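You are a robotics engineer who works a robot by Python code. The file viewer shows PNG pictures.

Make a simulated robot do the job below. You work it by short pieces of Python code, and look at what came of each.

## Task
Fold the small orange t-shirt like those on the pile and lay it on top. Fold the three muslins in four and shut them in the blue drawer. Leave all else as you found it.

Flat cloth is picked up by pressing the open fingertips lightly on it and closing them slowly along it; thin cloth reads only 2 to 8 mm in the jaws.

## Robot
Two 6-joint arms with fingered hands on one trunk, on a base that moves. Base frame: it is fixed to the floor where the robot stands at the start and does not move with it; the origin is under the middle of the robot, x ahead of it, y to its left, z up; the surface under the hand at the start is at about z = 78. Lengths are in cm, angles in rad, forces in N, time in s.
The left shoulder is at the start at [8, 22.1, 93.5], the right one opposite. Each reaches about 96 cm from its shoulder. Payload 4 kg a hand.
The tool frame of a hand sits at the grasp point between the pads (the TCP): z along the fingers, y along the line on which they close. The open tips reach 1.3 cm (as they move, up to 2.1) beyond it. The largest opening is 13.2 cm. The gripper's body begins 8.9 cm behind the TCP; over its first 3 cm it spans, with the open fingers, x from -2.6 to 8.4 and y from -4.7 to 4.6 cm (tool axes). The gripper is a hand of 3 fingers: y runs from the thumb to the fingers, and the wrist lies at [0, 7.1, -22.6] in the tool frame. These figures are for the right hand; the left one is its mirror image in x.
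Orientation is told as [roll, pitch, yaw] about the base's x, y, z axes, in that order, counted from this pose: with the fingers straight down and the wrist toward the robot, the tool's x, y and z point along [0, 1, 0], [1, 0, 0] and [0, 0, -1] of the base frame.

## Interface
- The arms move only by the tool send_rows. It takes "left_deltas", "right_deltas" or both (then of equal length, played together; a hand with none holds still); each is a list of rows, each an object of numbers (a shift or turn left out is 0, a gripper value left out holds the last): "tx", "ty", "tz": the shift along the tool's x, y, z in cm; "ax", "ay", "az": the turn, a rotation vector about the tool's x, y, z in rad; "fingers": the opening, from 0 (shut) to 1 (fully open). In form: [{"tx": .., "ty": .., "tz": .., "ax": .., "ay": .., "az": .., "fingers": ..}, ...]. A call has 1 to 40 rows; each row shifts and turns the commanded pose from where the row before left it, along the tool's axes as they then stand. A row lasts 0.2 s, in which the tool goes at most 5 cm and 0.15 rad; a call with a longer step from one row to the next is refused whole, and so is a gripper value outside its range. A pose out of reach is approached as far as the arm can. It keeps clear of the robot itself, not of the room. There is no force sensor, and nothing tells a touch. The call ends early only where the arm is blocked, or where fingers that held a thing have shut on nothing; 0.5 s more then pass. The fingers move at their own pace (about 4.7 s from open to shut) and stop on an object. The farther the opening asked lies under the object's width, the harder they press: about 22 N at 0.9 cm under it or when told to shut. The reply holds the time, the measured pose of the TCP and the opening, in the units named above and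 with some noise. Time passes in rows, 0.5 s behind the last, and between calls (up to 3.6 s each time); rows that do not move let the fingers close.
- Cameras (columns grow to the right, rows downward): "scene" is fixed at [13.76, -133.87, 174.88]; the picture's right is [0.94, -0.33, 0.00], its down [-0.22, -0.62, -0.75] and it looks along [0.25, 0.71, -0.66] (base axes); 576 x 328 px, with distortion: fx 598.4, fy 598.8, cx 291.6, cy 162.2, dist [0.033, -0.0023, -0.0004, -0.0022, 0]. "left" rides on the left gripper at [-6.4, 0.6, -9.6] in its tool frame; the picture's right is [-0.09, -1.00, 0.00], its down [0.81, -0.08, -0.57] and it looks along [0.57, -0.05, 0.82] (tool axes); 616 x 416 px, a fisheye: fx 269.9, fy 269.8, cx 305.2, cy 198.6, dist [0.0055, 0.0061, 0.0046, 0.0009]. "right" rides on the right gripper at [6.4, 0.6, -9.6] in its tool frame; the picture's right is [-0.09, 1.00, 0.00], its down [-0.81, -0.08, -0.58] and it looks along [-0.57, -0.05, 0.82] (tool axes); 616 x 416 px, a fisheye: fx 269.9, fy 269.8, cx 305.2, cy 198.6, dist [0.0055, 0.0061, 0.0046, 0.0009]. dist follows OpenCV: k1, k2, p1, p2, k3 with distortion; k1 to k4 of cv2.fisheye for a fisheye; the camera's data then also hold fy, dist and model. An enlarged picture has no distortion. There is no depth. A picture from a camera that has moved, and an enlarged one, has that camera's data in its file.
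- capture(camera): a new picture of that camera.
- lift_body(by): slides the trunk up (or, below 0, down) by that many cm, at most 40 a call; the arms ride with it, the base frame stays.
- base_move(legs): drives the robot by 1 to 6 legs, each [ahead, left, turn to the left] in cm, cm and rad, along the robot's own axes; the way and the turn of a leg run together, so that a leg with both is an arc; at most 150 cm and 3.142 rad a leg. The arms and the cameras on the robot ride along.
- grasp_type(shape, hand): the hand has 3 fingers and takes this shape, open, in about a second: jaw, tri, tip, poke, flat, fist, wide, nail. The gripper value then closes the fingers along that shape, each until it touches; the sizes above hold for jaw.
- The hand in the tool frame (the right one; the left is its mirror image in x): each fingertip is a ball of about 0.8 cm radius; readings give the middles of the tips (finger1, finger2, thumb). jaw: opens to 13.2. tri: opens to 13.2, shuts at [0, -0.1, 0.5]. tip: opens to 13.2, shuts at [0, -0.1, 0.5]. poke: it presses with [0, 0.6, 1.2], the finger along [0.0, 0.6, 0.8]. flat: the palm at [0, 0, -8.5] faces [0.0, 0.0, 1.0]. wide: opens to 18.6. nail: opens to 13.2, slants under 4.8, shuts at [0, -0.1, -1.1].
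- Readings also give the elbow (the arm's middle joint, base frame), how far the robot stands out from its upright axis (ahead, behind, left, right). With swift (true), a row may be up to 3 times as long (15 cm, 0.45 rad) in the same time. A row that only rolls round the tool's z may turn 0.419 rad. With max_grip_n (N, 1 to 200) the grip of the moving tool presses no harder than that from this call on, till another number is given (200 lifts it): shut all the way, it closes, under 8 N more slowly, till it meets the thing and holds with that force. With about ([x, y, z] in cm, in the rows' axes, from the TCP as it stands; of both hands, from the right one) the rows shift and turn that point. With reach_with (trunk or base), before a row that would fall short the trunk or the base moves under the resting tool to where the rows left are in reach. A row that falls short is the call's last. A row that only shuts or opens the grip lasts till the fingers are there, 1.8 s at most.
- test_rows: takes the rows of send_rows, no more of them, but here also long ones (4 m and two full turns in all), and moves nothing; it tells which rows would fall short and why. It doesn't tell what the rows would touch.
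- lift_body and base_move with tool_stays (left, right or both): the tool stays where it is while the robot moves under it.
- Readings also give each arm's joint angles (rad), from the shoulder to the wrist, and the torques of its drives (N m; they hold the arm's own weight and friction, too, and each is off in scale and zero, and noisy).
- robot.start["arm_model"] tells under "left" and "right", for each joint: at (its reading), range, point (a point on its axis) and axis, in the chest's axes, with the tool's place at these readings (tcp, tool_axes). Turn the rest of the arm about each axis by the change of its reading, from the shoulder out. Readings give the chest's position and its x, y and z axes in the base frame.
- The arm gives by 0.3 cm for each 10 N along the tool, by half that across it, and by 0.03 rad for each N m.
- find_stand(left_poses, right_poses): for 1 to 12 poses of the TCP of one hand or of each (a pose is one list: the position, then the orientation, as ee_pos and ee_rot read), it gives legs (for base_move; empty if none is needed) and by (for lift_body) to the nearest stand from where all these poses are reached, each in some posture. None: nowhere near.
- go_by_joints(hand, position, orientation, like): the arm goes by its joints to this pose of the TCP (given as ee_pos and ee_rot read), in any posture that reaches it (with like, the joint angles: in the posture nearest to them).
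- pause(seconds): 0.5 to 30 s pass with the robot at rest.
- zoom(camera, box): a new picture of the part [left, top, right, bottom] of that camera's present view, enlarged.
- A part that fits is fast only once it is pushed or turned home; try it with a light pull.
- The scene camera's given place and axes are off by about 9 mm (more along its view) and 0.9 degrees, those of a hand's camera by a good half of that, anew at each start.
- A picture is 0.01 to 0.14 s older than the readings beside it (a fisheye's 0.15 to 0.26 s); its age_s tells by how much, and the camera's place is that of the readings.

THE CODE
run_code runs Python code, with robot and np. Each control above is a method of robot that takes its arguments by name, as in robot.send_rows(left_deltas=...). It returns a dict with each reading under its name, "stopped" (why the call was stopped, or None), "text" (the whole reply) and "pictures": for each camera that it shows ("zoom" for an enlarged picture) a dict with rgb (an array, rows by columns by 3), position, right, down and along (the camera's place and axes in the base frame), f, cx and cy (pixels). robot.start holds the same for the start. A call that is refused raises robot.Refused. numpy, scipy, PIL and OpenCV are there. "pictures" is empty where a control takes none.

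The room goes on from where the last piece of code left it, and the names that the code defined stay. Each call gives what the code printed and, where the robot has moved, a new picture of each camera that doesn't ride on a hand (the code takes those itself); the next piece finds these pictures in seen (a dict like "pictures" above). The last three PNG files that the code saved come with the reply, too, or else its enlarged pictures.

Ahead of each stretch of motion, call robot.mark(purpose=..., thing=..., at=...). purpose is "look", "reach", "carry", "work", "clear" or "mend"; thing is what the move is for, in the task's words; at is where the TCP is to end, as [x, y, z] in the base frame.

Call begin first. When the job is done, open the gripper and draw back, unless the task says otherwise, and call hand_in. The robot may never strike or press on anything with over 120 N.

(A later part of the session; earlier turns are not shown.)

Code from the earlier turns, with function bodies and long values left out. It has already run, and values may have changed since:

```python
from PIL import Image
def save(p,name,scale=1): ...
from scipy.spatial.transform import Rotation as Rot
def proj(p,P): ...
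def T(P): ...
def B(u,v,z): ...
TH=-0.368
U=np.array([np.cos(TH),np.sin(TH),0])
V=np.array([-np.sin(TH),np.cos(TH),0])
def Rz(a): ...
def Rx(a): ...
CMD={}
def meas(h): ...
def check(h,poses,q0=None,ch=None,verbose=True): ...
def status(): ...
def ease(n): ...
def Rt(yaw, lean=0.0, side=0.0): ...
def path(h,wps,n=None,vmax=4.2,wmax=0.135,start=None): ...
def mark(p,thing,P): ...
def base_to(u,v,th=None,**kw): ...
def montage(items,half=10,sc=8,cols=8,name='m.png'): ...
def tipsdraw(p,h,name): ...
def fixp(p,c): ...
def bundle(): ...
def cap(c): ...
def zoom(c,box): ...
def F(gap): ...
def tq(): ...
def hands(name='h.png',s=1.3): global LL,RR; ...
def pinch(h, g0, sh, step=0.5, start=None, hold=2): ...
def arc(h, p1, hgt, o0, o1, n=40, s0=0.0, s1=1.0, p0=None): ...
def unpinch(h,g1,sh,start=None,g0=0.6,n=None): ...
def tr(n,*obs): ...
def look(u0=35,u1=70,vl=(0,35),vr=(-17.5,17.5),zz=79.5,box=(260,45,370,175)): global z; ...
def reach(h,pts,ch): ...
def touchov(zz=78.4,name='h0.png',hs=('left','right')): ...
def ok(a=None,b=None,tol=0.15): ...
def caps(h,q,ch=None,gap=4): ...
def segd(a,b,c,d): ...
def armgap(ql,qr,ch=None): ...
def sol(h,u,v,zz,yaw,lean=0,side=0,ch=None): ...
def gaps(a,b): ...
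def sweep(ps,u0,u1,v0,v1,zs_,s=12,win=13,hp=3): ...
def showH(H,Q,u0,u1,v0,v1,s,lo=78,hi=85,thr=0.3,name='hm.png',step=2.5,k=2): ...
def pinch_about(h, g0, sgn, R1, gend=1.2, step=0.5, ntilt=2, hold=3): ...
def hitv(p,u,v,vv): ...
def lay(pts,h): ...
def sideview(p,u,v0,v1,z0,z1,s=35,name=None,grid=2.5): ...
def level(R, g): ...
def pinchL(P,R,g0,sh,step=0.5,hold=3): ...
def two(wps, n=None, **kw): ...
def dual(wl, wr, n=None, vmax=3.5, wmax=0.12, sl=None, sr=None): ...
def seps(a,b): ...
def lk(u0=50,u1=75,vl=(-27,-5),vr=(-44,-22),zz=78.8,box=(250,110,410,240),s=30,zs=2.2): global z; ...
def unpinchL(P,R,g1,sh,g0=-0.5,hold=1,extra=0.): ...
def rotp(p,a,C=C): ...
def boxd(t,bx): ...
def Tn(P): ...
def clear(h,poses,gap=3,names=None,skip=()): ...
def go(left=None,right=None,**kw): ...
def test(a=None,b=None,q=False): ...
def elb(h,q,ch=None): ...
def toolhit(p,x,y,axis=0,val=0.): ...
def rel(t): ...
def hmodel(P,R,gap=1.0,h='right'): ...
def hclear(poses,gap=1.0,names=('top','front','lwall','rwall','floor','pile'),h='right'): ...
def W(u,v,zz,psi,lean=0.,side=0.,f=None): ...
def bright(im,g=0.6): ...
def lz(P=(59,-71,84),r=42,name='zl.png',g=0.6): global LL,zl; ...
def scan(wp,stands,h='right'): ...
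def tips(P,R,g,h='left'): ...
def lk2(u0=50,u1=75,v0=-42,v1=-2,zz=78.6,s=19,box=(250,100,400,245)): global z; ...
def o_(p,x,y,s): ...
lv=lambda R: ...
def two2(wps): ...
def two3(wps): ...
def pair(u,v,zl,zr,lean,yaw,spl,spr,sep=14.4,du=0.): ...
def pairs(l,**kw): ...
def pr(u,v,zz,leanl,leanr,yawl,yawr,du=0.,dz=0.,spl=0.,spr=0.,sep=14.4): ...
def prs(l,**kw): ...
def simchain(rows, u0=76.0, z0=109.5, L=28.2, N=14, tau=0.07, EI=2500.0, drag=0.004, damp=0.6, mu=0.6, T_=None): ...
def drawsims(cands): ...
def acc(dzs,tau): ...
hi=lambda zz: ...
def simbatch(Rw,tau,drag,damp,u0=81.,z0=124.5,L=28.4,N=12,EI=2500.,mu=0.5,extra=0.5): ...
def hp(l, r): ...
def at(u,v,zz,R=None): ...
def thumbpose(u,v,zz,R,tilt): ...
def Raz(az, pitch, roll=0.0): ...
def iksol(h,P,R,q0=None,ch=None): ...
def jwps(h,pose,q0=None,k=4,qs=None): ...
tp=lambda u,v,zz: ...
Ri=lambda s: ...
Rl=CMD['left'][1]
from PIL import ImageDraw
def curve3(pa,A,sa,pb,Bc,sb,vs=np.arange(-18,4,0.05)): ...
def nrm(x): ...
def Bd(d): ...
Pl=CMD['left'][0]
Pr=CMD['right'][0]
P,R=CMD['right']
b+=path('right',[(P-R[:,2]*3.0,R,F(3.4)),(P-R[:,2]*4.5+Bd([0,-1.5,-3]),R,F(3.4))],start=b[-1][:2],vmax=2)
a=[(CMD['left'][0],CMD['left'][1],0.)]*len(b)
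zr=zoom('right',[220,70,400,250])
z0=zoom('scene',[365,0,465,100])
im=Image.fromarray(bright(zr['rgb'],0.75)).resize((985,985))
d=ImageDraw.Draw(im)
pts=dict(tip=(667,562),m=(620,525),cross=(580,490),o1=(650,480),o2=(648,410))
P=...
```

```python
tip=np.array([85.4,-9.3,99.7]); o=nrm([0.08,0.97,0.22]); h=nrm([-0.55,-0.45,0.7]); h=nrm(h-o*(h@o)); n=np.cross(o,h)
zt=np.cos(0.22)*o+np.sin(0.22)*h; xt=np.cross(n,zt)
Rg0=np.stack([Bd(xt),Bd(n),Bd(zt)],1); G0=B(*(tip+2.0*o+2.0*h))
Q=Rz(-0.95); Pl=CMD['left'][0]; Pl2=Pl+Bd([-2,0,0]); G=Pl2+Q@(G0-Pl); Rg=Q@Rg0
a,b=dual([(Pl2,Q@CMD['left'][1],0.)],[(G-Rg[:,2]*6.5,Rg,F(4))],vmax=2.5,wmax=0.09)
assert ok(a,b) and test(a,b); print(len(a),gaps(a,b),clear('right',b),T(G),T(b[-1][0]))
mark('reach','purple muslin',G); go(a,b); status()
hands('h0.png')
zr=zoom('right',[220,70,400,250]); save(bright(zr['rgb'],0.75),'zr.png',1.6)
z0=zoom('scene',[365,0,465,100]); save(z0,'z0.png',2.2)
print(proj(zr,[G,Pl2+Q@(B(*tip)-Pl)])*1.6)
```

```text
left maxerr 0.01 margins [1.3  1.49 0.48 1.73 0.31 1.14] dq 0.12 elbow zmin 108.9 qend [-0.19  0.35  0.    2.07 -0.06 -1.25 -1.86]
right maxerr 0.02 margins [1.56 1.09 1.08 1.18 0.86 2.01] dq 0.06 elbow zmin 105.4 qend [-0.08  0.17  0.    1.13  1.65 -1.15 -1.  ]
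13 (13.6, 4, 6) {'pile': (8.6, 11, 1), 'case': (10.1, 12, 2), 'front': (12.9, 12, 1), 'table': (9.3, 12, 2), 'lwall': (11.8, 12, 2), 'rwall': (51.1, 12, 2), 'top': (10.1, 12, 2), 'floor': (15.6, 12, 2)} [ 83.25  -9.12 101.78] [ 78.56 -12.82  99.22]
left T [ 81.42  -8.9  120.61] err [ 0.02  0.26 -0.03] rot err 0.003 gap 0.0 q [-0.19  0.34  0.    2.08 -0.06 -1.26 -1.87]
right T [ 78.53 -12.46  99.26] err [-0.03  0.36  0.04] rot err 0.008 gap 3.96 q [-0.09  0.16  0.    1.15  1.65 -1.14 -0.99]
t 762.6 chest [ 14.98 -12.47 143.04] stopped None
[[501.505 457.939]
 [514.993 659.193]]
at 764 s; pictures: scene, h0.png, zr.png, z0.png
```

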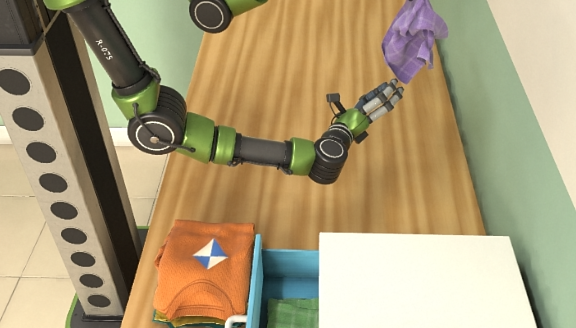

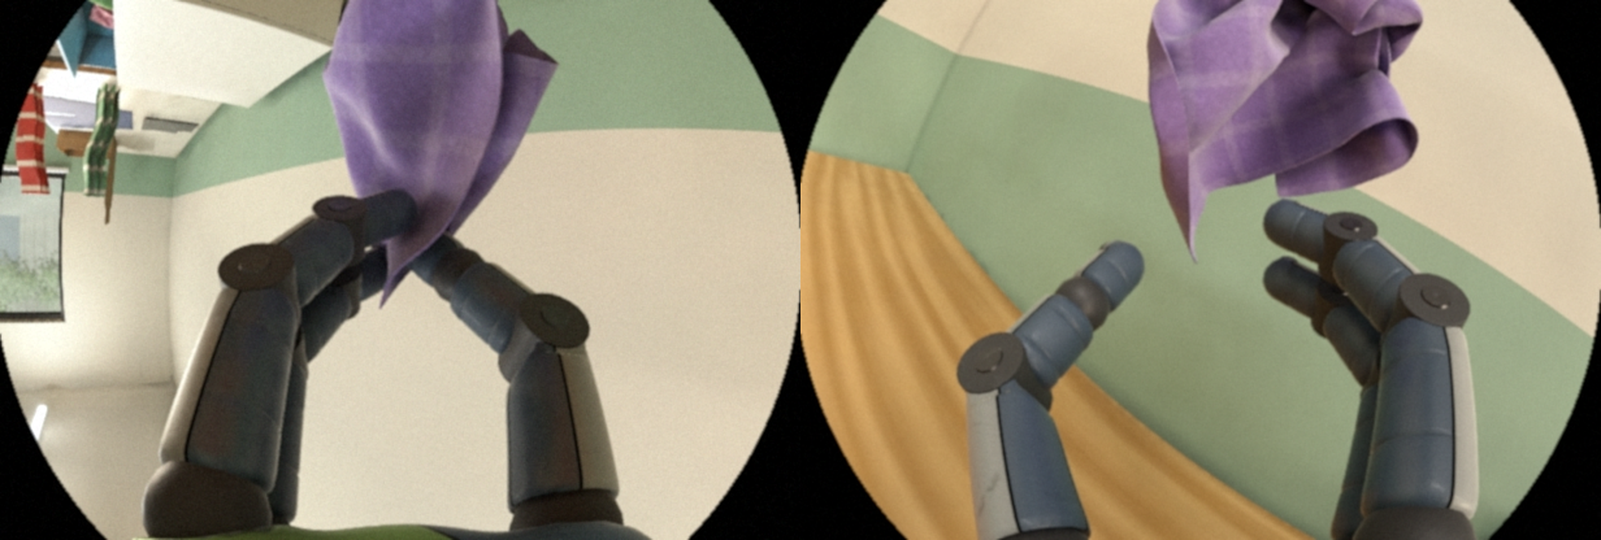

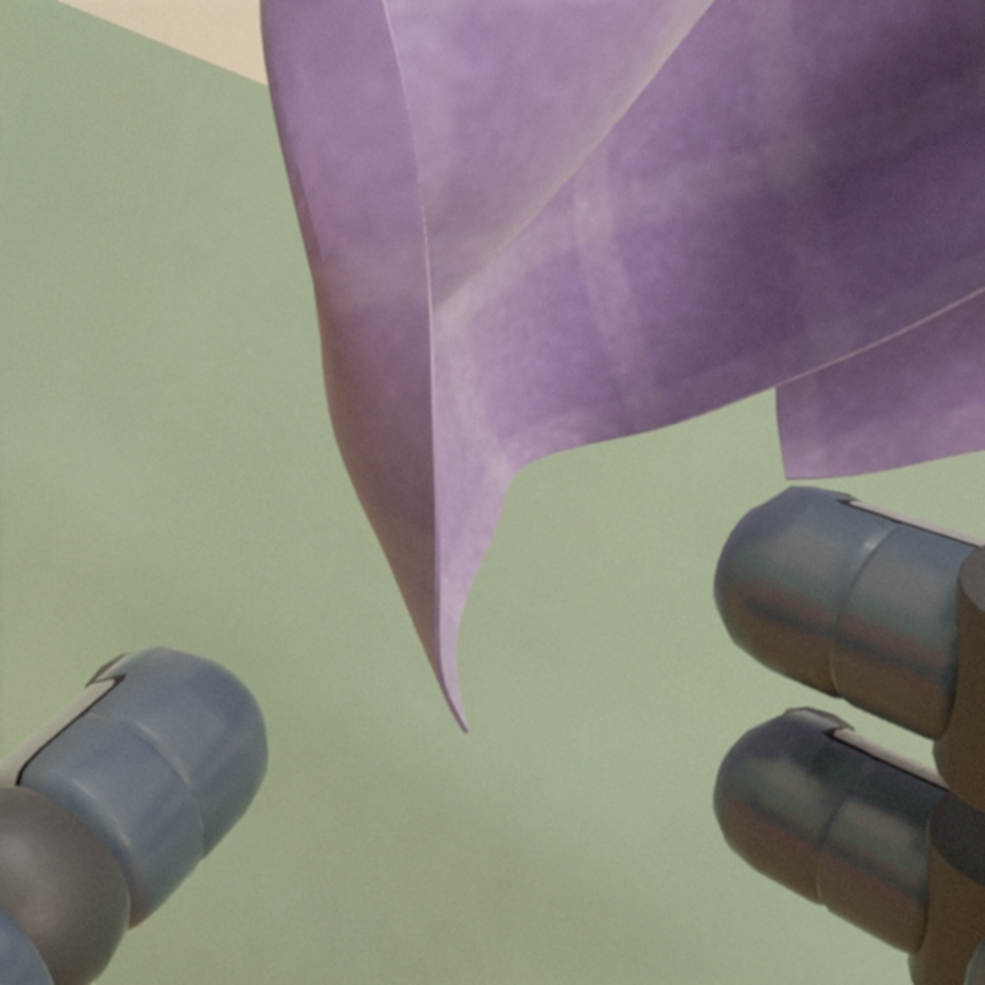

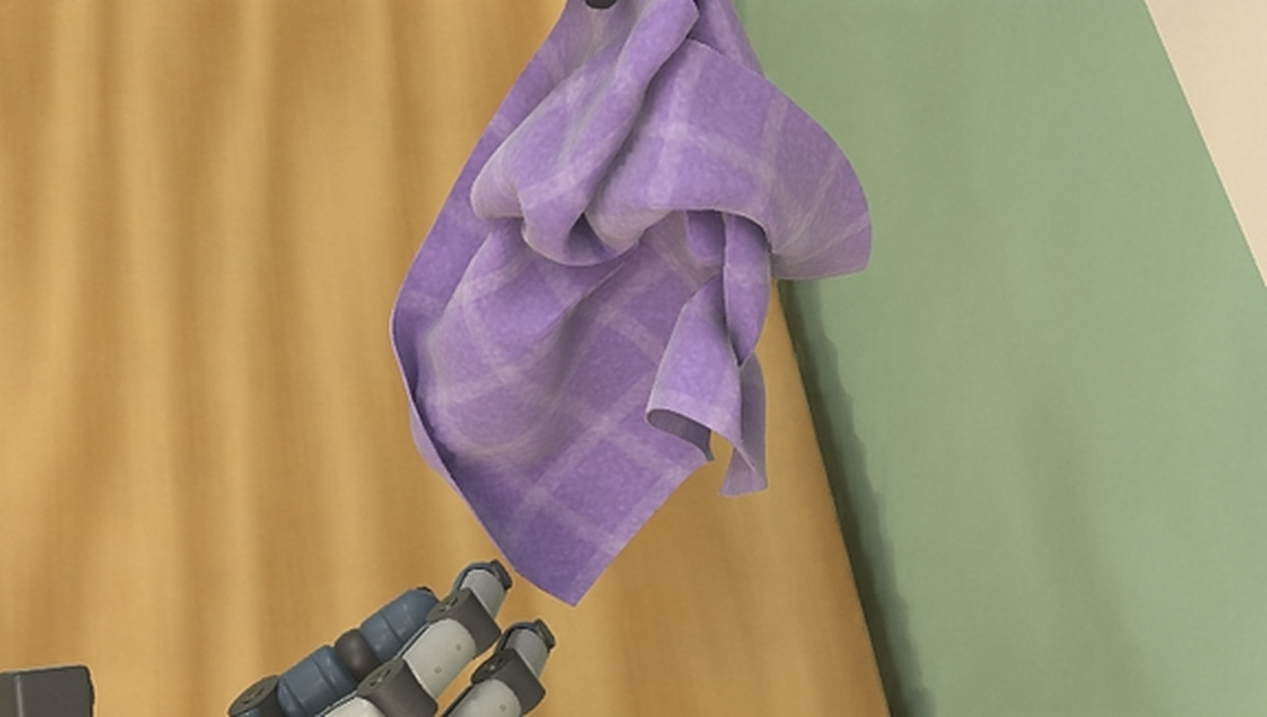

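```python
tip=tr('tip',o_(z0,575,605,2.2),o_(zr,466,733,1.6))
Eh=curve3(z0,[(545,590),(515,572),(490,535),(460,490)],2.2,zr,[(466,733),(443,680),(438,600),(435,450),(432,310),(415,170)],1.6)
Eo=curve3(z0,[(605,570),(640,530),(675,487)],2.2,zr,[(466,733),(458,680),(462,620),(490,540),(515,470)],1.6)
P,R=meas('right')
for X in [tip,*Eh,*Eo]: print(np.round(R.T@(B(*X)-P),2))
```

```text
tip [ 82.53 -10.61  98.77] [0.18 0.18]
(545, 590) [ 81.55 -10.4   99.39] [442. 657.] 0.5
(515, 572) [ 80.55 -10.45 100.08] [438. 592.] 0.5
(490, 535) [ 79.7  -10.15 101.23] [435. 464.] 2.0
(460, 490) [ 78.68  -9.8  102.62] [429. 286.] 1.5
(605, 570) [83.44 -9.65 99.63] [461. 628.] 1.1
(640, 530) [ 84.47  -9.   100.67] [487. 548.] 1.4
(675, 487) [ 85.48  -8.35 101.82] [514. 471.] 0.4
[-2.35 -0.39  3.74]
[-1.23 -0.54  3.4 ]
[-0.11 -0.46  2.93]
[ 1.34 -0.36  2.94]
[ 3.1  -0.23  2.96]
[-2.02 -0.38  5.28]
[-1.71  0.01  6.81]
[-1.31  0.45  8.36]
at 764 s; pictures: none, as the robot has not moved
```

```python
P,R=CMD['right']; G=P+R@np.array([0.15,-0.55,5.0])
b=path('right',[(G,R,F(2.8))],vmax=1.8); b=[(p_,r_,F(4) if i<2 else F(2.8)) for i,(p_,r_,_) in enumerate(b)]
b+=[(G,lv(R),0.)]*2
assert ok(None,b) and test(None,b)
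mark('reach','purple muslin',G); go(None,b); status()
hands('h0.png')
zr=zoom('right',[220,100,420,300]); save(bright(zr['rgb'],0.7),'zr.png',1.4)
z0=zoom('scene',[365,0,465,100]); save(z0,'z0.png',2.2)
print(np.linalg.norm(CMD['left'][0]-CMD['right'][0]))
```

```text
right maxerr 0.01 margins [1.7  1.33 1.01 1.13 0.87 1.97] dq 0.07 elbow zmin 106.9 qend [-0.16  0.26  0.    1.05  1.73 -1.04 -1.03]
left T [ 81.41  -8.86 120.62] err [ 0.    0.3  -0.02] rot err 0.003 gap 0.0 q [-0.18  0.34  0.    2.08 -0.06 -1.26 -1.87]
right T [ 81.86  -9.08 101.01] err [-0.04  0.43 -0.  ] rot err 0.003 gap 0.44 q [-0.18  0.25  0.    1.06  1.73 -1.03 -1.02]
t 769.3 chest [ 15.   -12.46 143.04] stopped None
19.63400155395566
at 771 s; pictures: scene, h0.png, zr.png, z0.png
```

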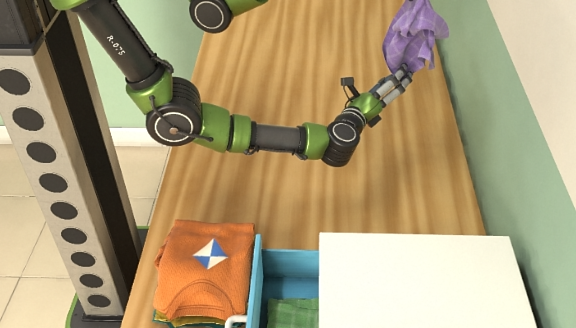

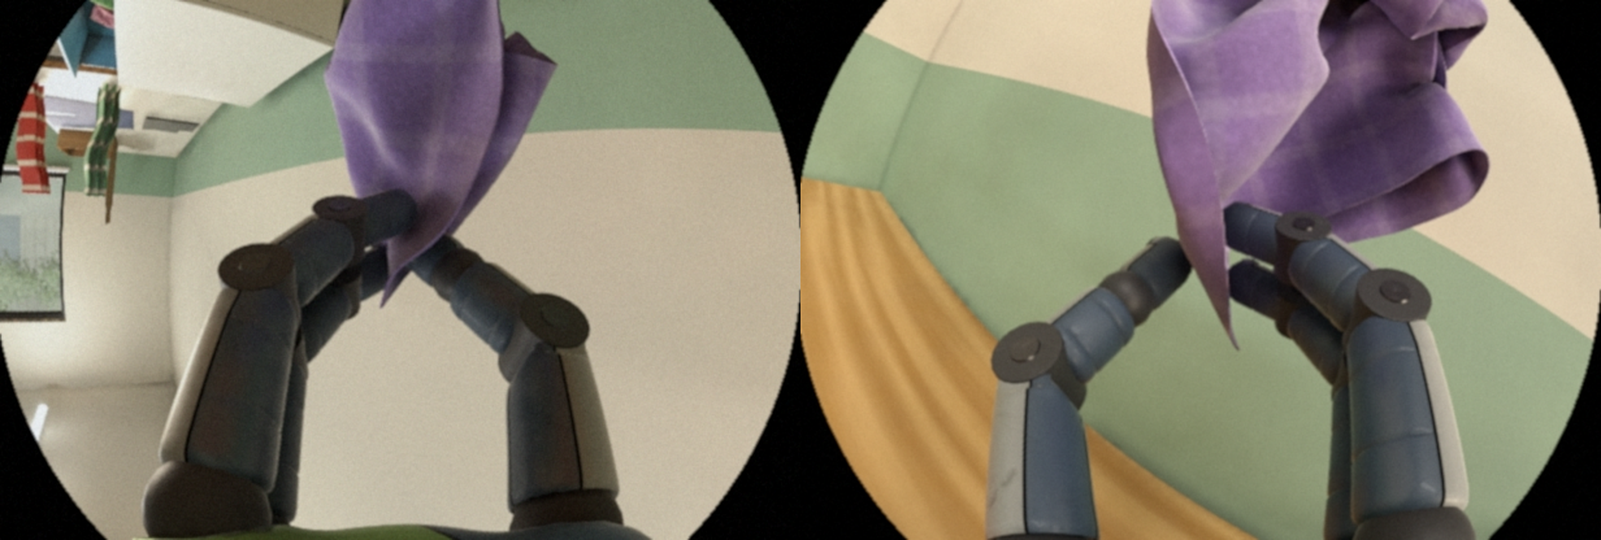

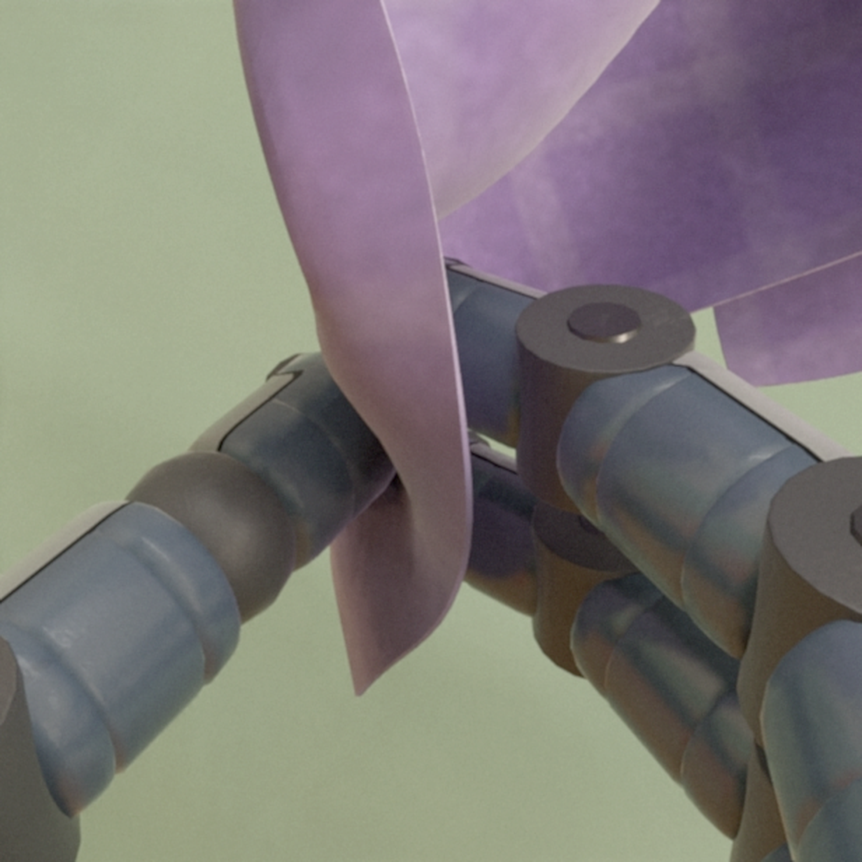

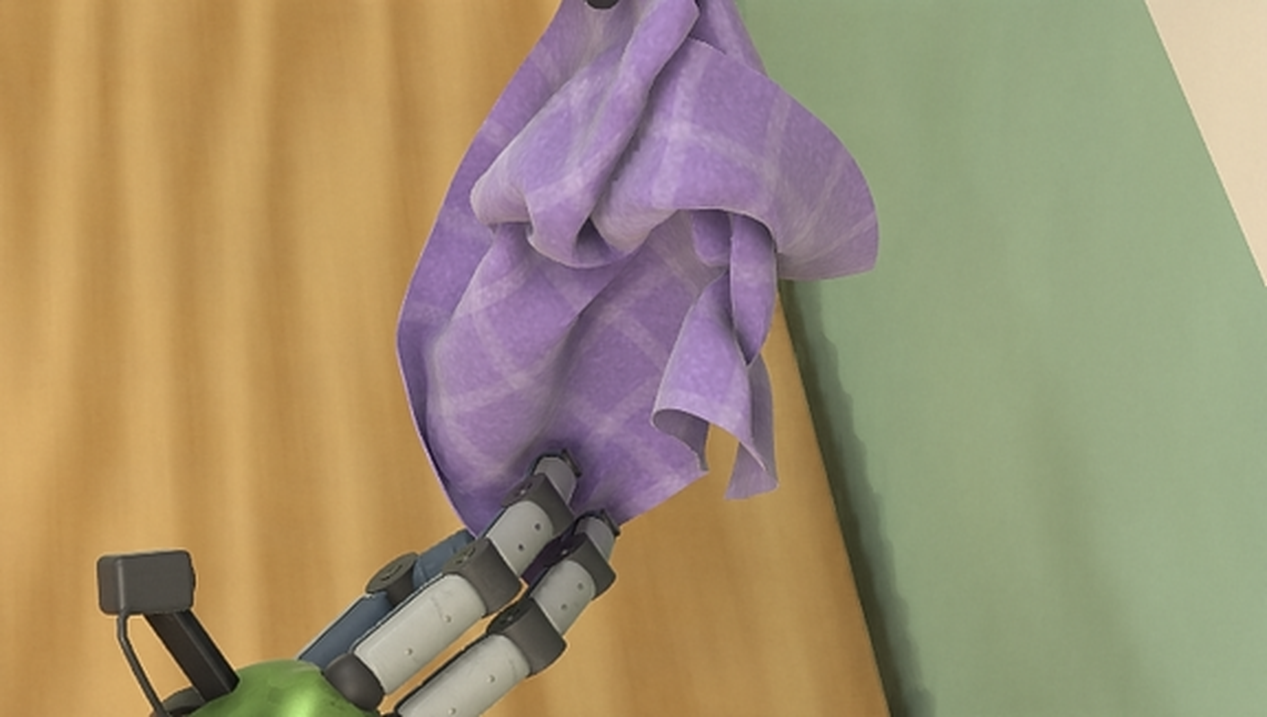

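```python
def Ry_(a): return Rot.from_rotvec([0,a,0]).as_matrix()
def xp(u,v,zz,lean,sep=23.5,tin=0.15,ang=0.,du=0.):
    # both hands side by side, thumbs under; tin turns each inward about its closing line; ang rolls the pair about u (left up)
    Q=Rz(TH)@Rx(ang)@Rz(-TH); C=B(u,v,zz)
    Rl_=Q@Rt(0,lean)@Ry_(-tin); Rr_=Q@Rt(0,lean)@Ry_(tin)
    d=Q@(V*sep/2)+U*du/2
    return (C+d,lv(Rl_),0.),(C-d,lv(Rr_),0.)
l,r=xp(78,-12.5,116,0.9); print(T(l[1][:,2]),T(r[1][:,2]))
for lean in (0.6,0.9,1.2):
    w=[xp(80,-10.5,112.5,1.25,22.5,0.35,0.9),xp(78,-12.5,116,lean,23.3,0.2)]
    a,b=prs(w,vmax=3,wmax=0.11); print(lean,len(a),ok(a,b),gaps(a,b),seps(a,b),[min(round(elb(h,q),1) for q in check(h,x,verbose=False)[0]) for h,x in (('left',a),('right',b))])
```

```text
[ 0.81 -0.15 -0.57] [ 0.81  0.15 -0.57]
left maxerr 18.12 margins [1.44 1.45 0.42 2.1  0.   1.17] dq 0.15 elbow zmin 108.4 qend [-0.1   0.58  0.    2.    0.32 -2.01  0.25]
right maxerr 18.04 margins [1.71 1.17 0.57 1.14 0.   1.99] dq 0.15 elbow zmin 105.6 qend [-0.1   0.58  0.    2.    0.32 -2.01  0.25]
NOT OK [np.float64(18.1160508386817), np.float64(18.039761571395296)] [(np.float64(0.75), np.float64(0.106)), (np.float64(1.6), np.float64(0.106))]
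0.6 26 False (9.6, 4, 4) [19.7, 19.8, 20.0, 20.2, 20.4, 20.6, 20.8, 21.0, 21.2, 21.5, 21.7, 22.0, 22.2, 22.5, 22.7, 22.7, 22.6, 22.4, 22.2, 22.0, 22.0, 22.0, 22.2, 22.7, 23.1, 23.3] [26.9, 19.8]
left maxerr 7.38 margins [1.44 1.45 0.42 2.1  0.   1.17] dq 0.12 elbow zmin 108.4 qend [-0.14  0.39  0.    2.11  0.16 -2.01  0.11]
right maxerr 6.77 margins [1.71 1.17 0.46 1.14 0.   1.99] dq 0.15 elbow zmin 105.6 qend [-0.14  0.39  0.    2.11  0.16 -2.01  0.11]
NOT OK [np.float64(7.3787543154166215), np.float64(6.7669096210252855)] [(np.float64(0.88), np.float64(0.109)), (np.float64(1.88), np.float64(0.109))]
0.9 24 False (9.4, 4, 4) [19.7, 19.8, 20.0, 20.2, 20.4, 20.6, 20.8, 21.0, 21.2, 21.5, 21.7, 22.0, 22.3, 22.6, 22.7, 22.6, 22.3, 22.0, 21.8, 21.8, 22.0, 22.5, 23.1, 23.3] [27.0, 19.8]
left maxerr 0.36 margins [1.44 1.35 0.36 2.1  0.   1.17] dq 0.11 elbow zmin 107.0 qend [-0.16  0.19  0.    2.2   0.08 -1.83  0.04]
right maxerr 0.02 margins [1.7  1.16 0.36 1.14 0.17 1.98] dq 0.15 elbow zmin 105.6 qend [-0.16  0.19  0.    2.2   0.08 -1.83  0.04]
NOT OK [np.float64(0.36449405419067277), np.float64(0.015498826381416725)] [(np.float64(0.91), np.float64(0.105)), (np.float64(1.96), np.float64(0.105))]
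1.2 24 False (9.6, 4, 4) [19.7, 19.8, 20.0, 20.2, 20.3, 20.5, 20.7, 20.9, 21.1, 21.4, 21.6, 21.9, 22.2, 22.5, 22.7, 22.6, 22.3, 22.0, 21.8, 21.7, 21.9, 22.5, 23.1, 23.3] [24.8, 19.5]
at 771 s; pictures: none, as the robot has not moved
```

```python
w=[xp(81,-10.5,112,1.6,22.5,0.35,0.9),xp(80.5,-11.7,113,1.5,23.0,0.28,0.4),xp(80,-12.5,114,1.3,23.3,0.2)]
a,b=prs(w,vmax=3,wmax=0.11); print(len(a),gaps(a,b),seps(a,b))
assert ok(a,b) and test(a,b)
mark('work','purple muslin',b[-1][0]); go(a,b); status()
hands('h0.png')
z0=zoom('scene',[360,0,480,140]); save(z0,'z0.png',2.4)
```

```text
21 (10.2, 4, 4) [19.7, 19.7, 19.8, 20.0, 20.2, 20.4, 20.7, 21.0, 21.4, 21.9, 22.5, 22.8, 22.9, 22.9, 23.0, 23.0, 23.0, 23.1, 23.2, 23.3, 23.3]
left maxerr 0.01 margins [1.54 1.29 0.39 2.32 0.4  1.17] dq 0.12 elbow zmin 106.5 qend [-0.16  0.14  0.    2.13  0.06 -1.61  0.01]
right maxerr 0.02 margins [1.65 1.11 0.44 1.13 0.4  1.98] dq 0.26 elbow zmin 105.4 qend [-0.15  0.14  0.    2.13  0.07 -1.61  0.01]
left T [ 80.    -0.6  114.03] err [0.   0.25 0.03] rot err 0.004 gap 0.0 q [-0.15  0.14  0.    2.14  0.07 -1.61  0.  ]
right T [ 79.95 -23.7  114.02] err [-0.05  0.45  0.02] rot err 0.008 gap 0.0 q [-0.16  0.14  0.    2.14  0.06 -1.61  0.01]
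t 778.8 chest [ 14.94 -12.44 143.04] stopped None
at 780 s; pictures: scene, h0.png, z0.png
```

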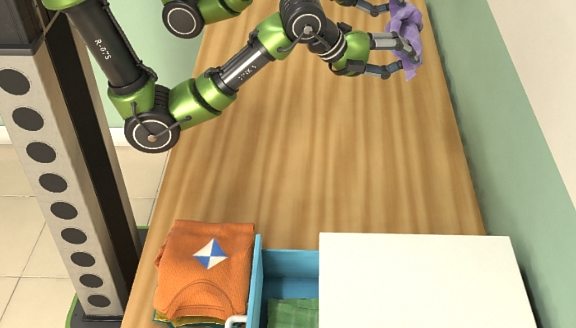

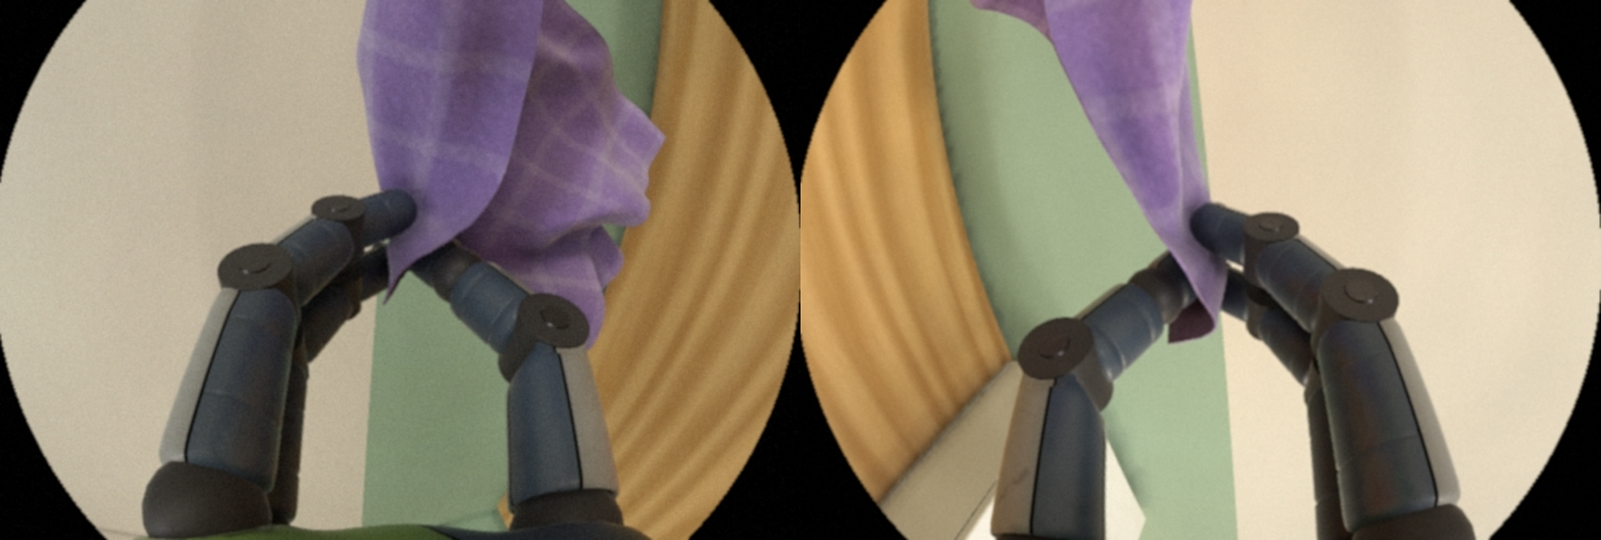

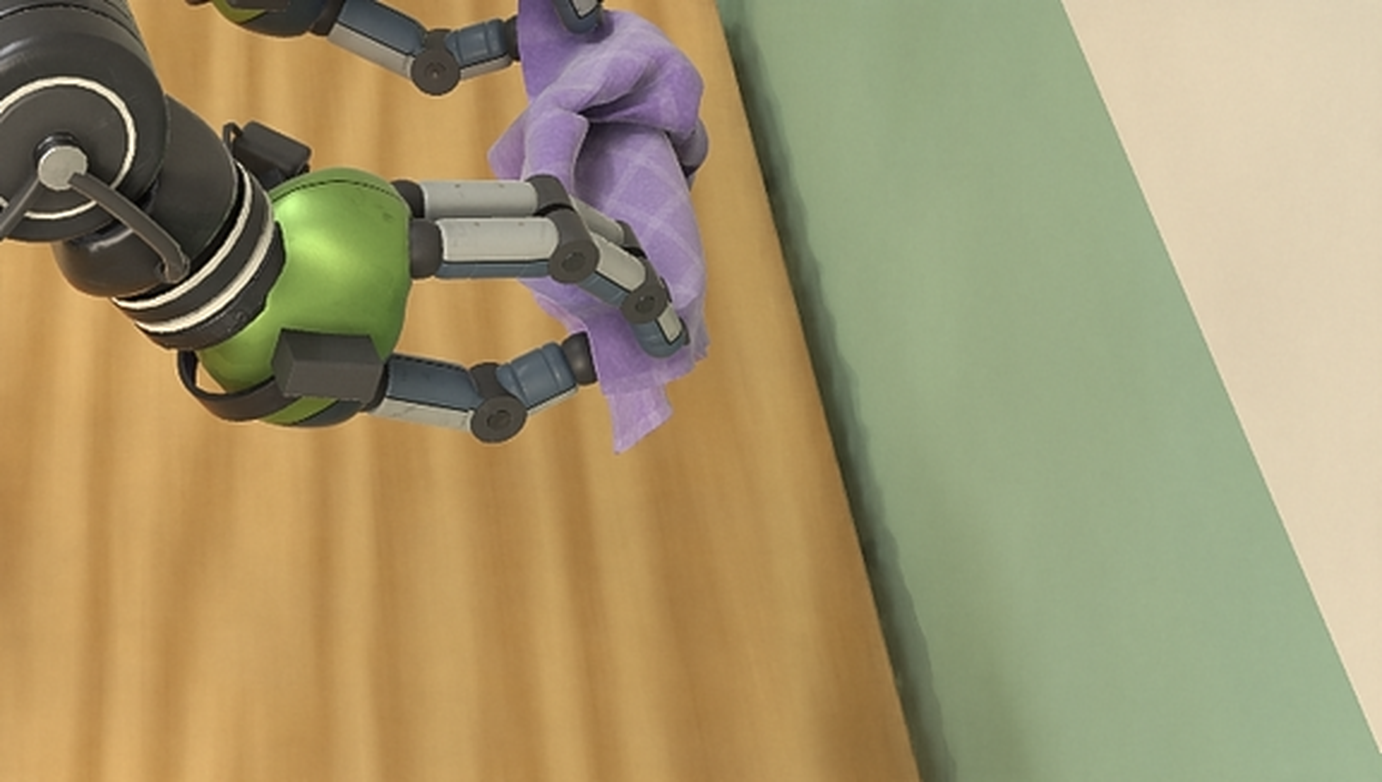

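```python
zl=zoom('left',[260,0,540,280]); save(np.rot90(bright(zl['rgb'],0.7),-1),'zl.png',1.6)
zr=zoom('right',[40,0,400,120]); save(np.rot90(bright(zr['rgb'],0.7),1),'zr.png',1.6)
```

```text
at 784 s; pictures: zl.png, zr.png
```

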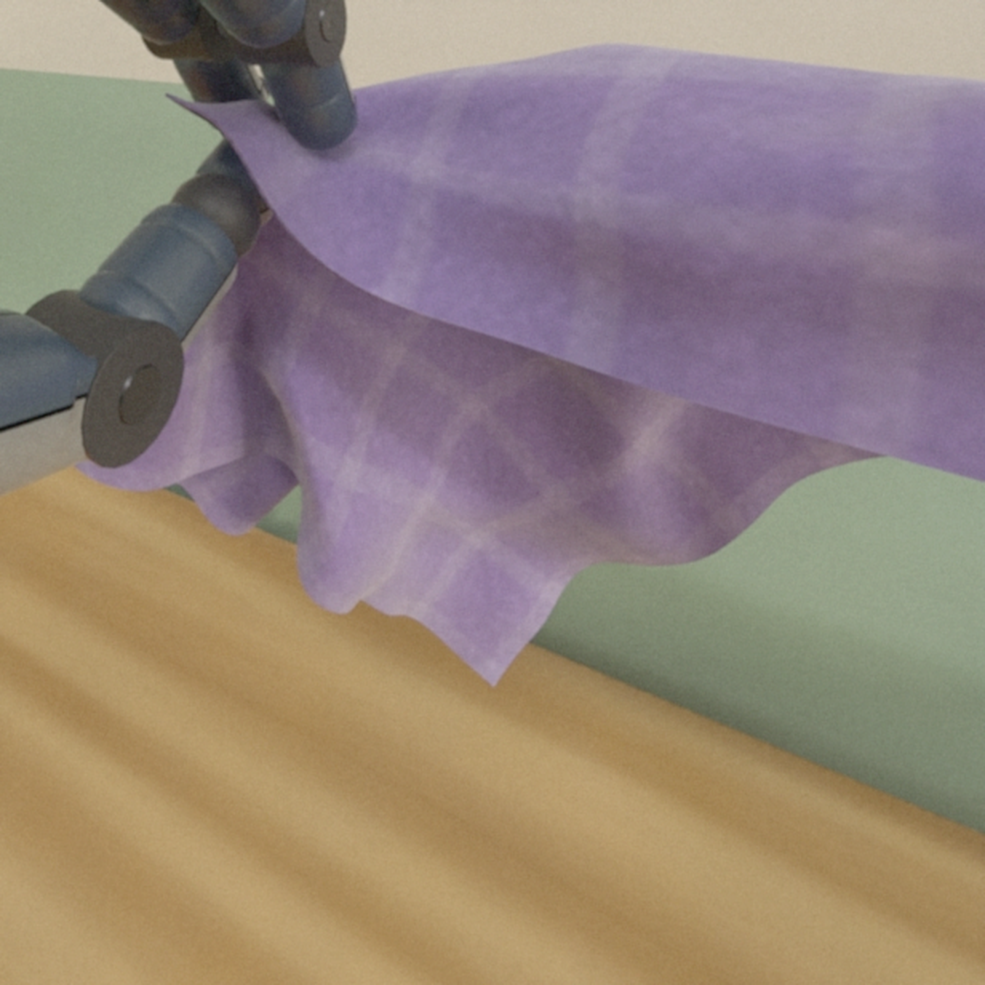

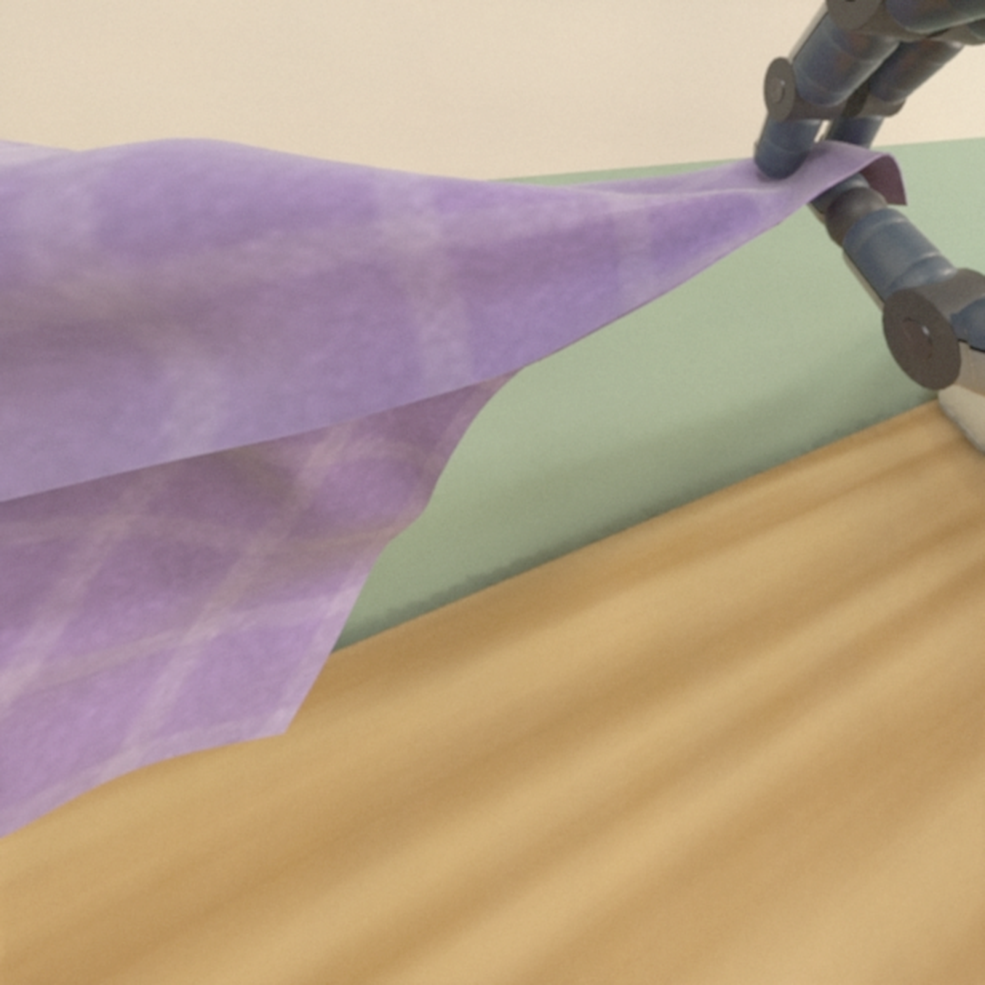

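```python
def unrot(x,y,k,n=985):  # pixel in rotated picture -> original
    return (y,n-1-x) if k==-1 else (n-1-y,x)
Bc=tr('B',o_(zl,*unrot(495,685,-1),1.6),o_(zr,*unrot(287,735,1),1.6))
print(np.linalg.norm(B(*Bc)-meas('left')[0]),np.linalg.norm(B(*Bc)-meas('right')[0]))
zl3=zoom('left',[300,140,420,260]); save(np.rot90(bright(zl3['rgb'],0.5),-1),'zl3.png',1.5)
z1=zoom('scene',[385,0,435,36]); save(z1,'z1.png',2.2)
```

```text
B [83.44 -6.43 96.39] [0.06 0.06]
18.894060898315626 24.922187015923335
at 788 s; pictures: zl3.png, z1.png
```

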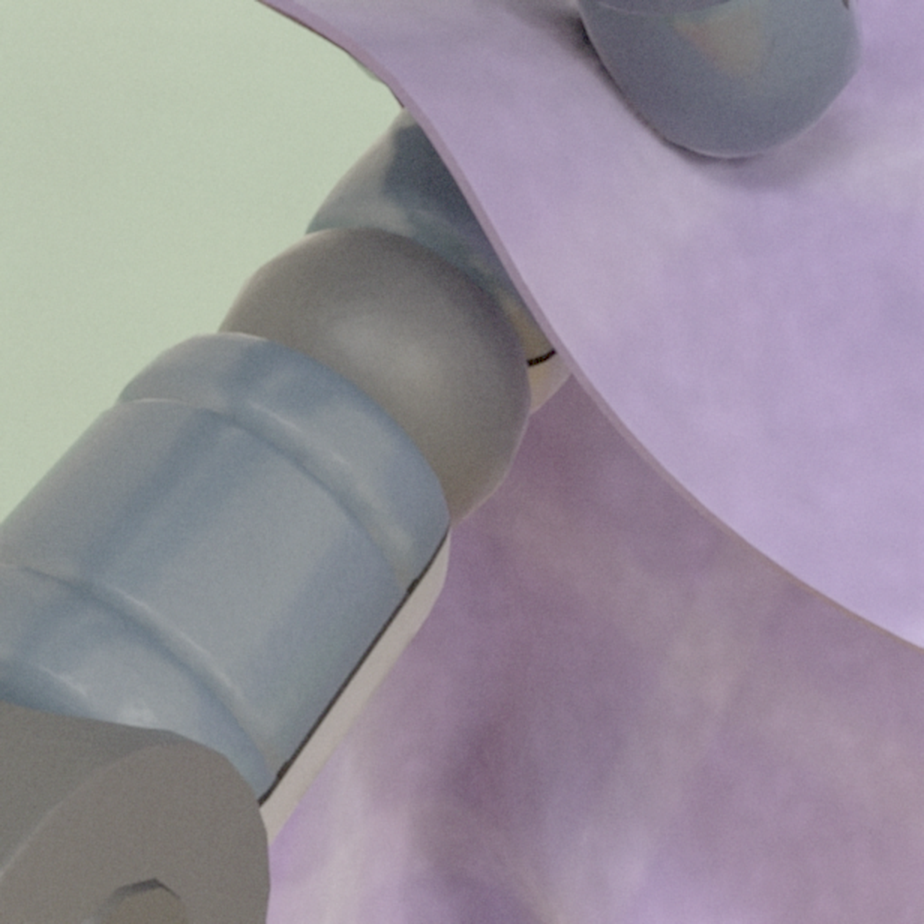

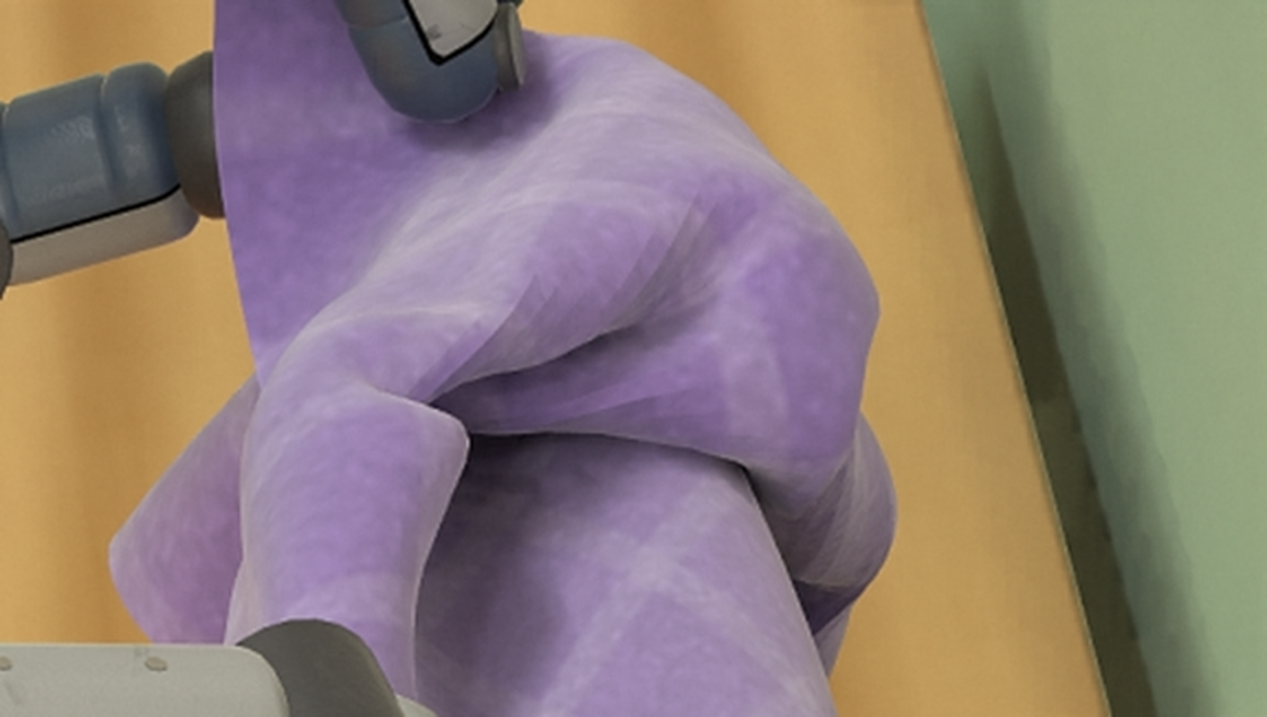

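```python
Pl,Rl2=CMD['left']
a=[(Pl,Rl2,0.),(Pl+V*0.4,Rl2,0.),(Pl+V*0.9,Rl2,0.),(Pl+V*1.4,Rl2,0.)]
mark('work','purple muslin',a[-1][0]); go(a,None,max_grip_n=3); status()
hands('h0.png')
zl=zoom('left',[260,0,540,280]); save(np.rot90(bright(zl['rgb'],0.7),-1),'zl.png',1.3)
z0=zoom('scene',[360,0,480,140]); save(z0,'z0.png',2.4)
print(np.linalg.norm(meas('left')[0]-meas('right')[0]))
```

```text
left T [ 80.01   0.7  113.98] err [ 0.01  0.15 -0.02] rot err 0.005 gap 0.0 q [-0.12  0.13  0.    2.14  0.09 -1.61 -0.03]
right T [ 79.97 -23.6  114.08] err [-0.03  0.55  0.08] rot err 0.009 gap 0.0 q [-0.17  0.14  0.    2.14  0.06 -1.61  0.01]
t 789.5 chest [ 14.93 -12.44 143.04] stopped None
24.301728333598007
at 790 s; pictures: scene, h0.png, zl.png, z0.png
```

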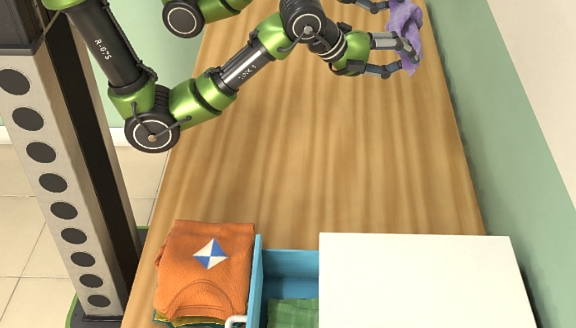

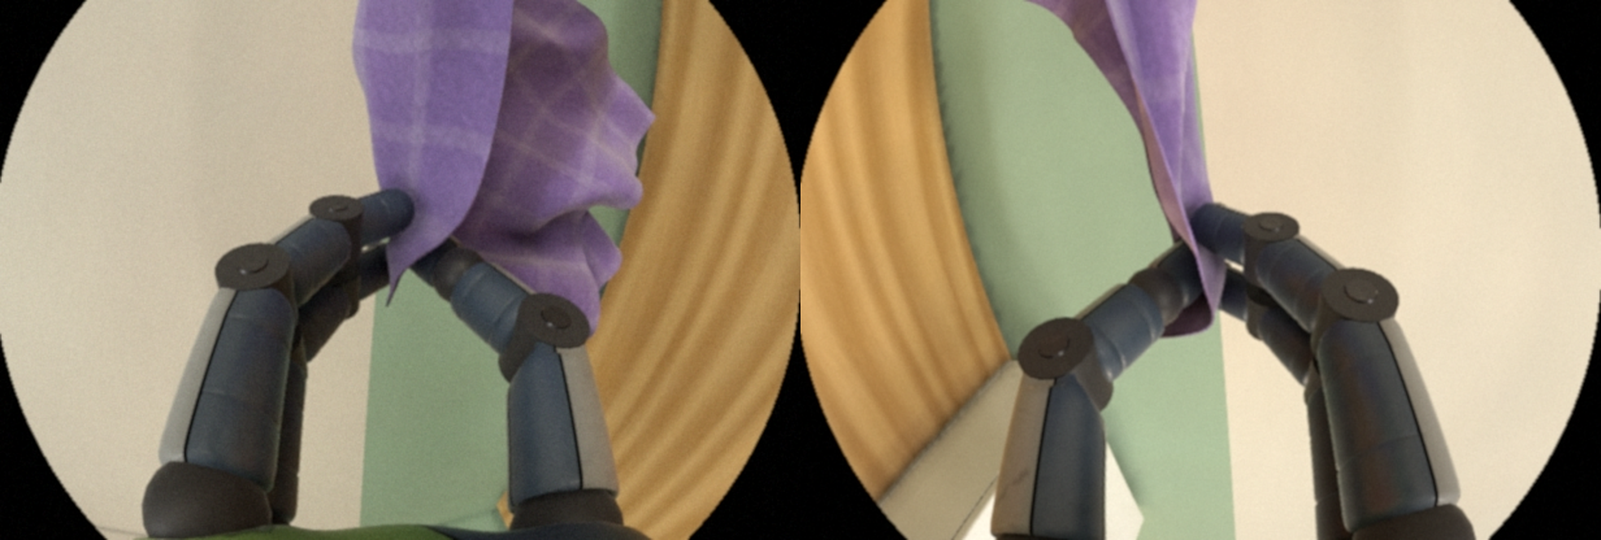

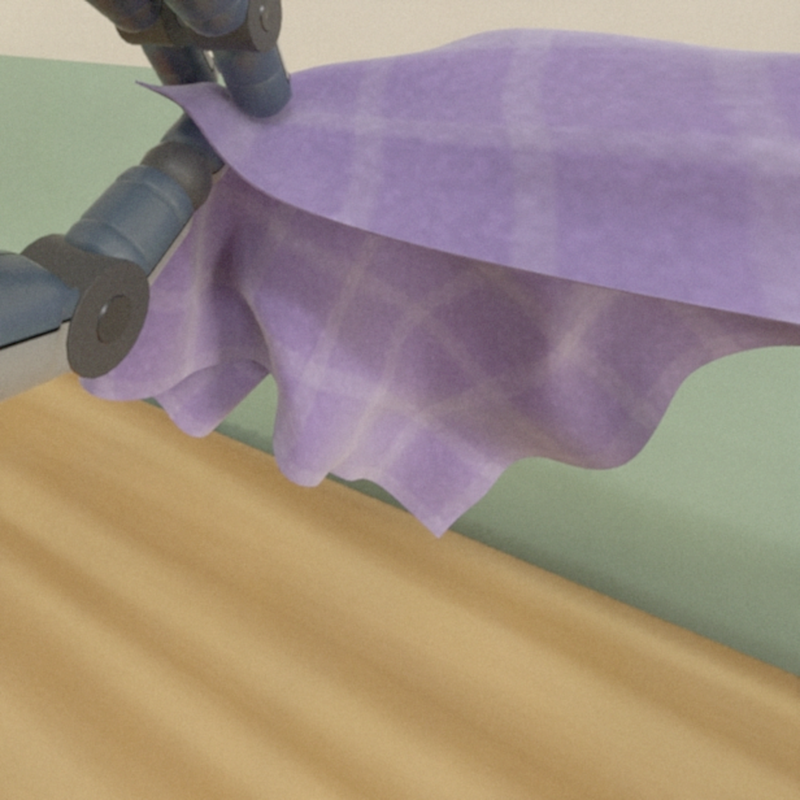

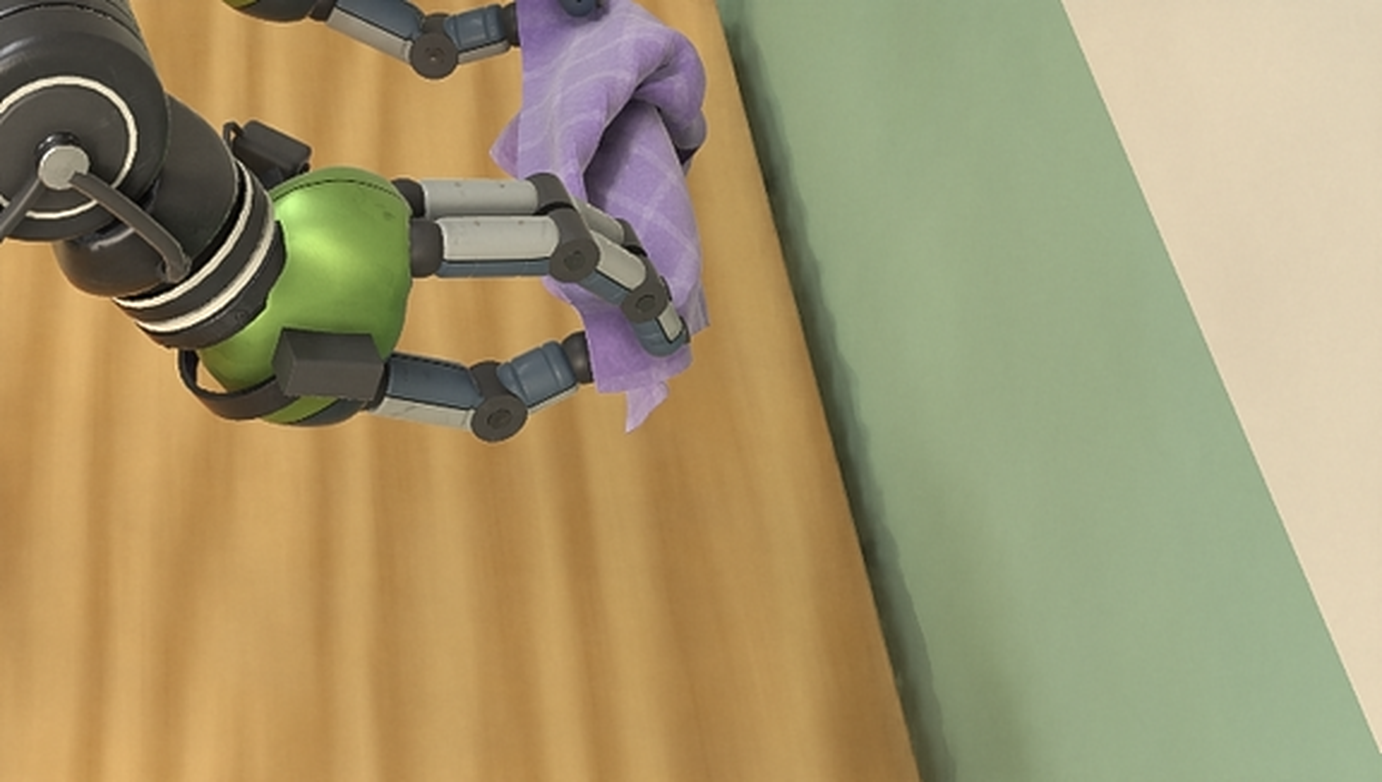

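```python
za=zoom('left',[260,150,380,270])
Pl,Rl2=CMD['left']
a=[(Pl+V*0.3,Rl2,0.),(Pl+V*0.65,Rl2,0.),(Pl+V*1.0,Rl2,0.)]
mark('work','purple muslin',a[-1][0]); go(a,None,max_grip_n=2); status()
hands('h0.png')
zb=zoom('left',[260,150,380,270]); save(np.hstack([np.rot90(bright(x['rgb'],0.6),-1) for x in (za,zb)]),'zl.png',1.2)
z0=zoom('scene',[360,0,480,140]); save(z0,'z0.png',2.4)
print(np.linalg.norm(meas('left')[0]-meas('right')[0]))
```

```text
left T [ 80.01   1.75 114.04] err [0.01 0.2  0.04] rot err 0.005 gap 0.0 q [-0.09  0.13  0.    2.14  0.11 -1.61 -0.04]
right T [ 79.98 -23.68 114.07] err [-0.02  0.47  0.07] rot err 0.006 gap 0.0 q [-0.16  0.14  0.    2.14  0.06 -1.61  0.01]
t 790.9 chest [ 14.93 -12.44 143.04] stopped None
25.430851342414787
at 792 s; pictures: scene, h0.png, zl.png, z0.png
```

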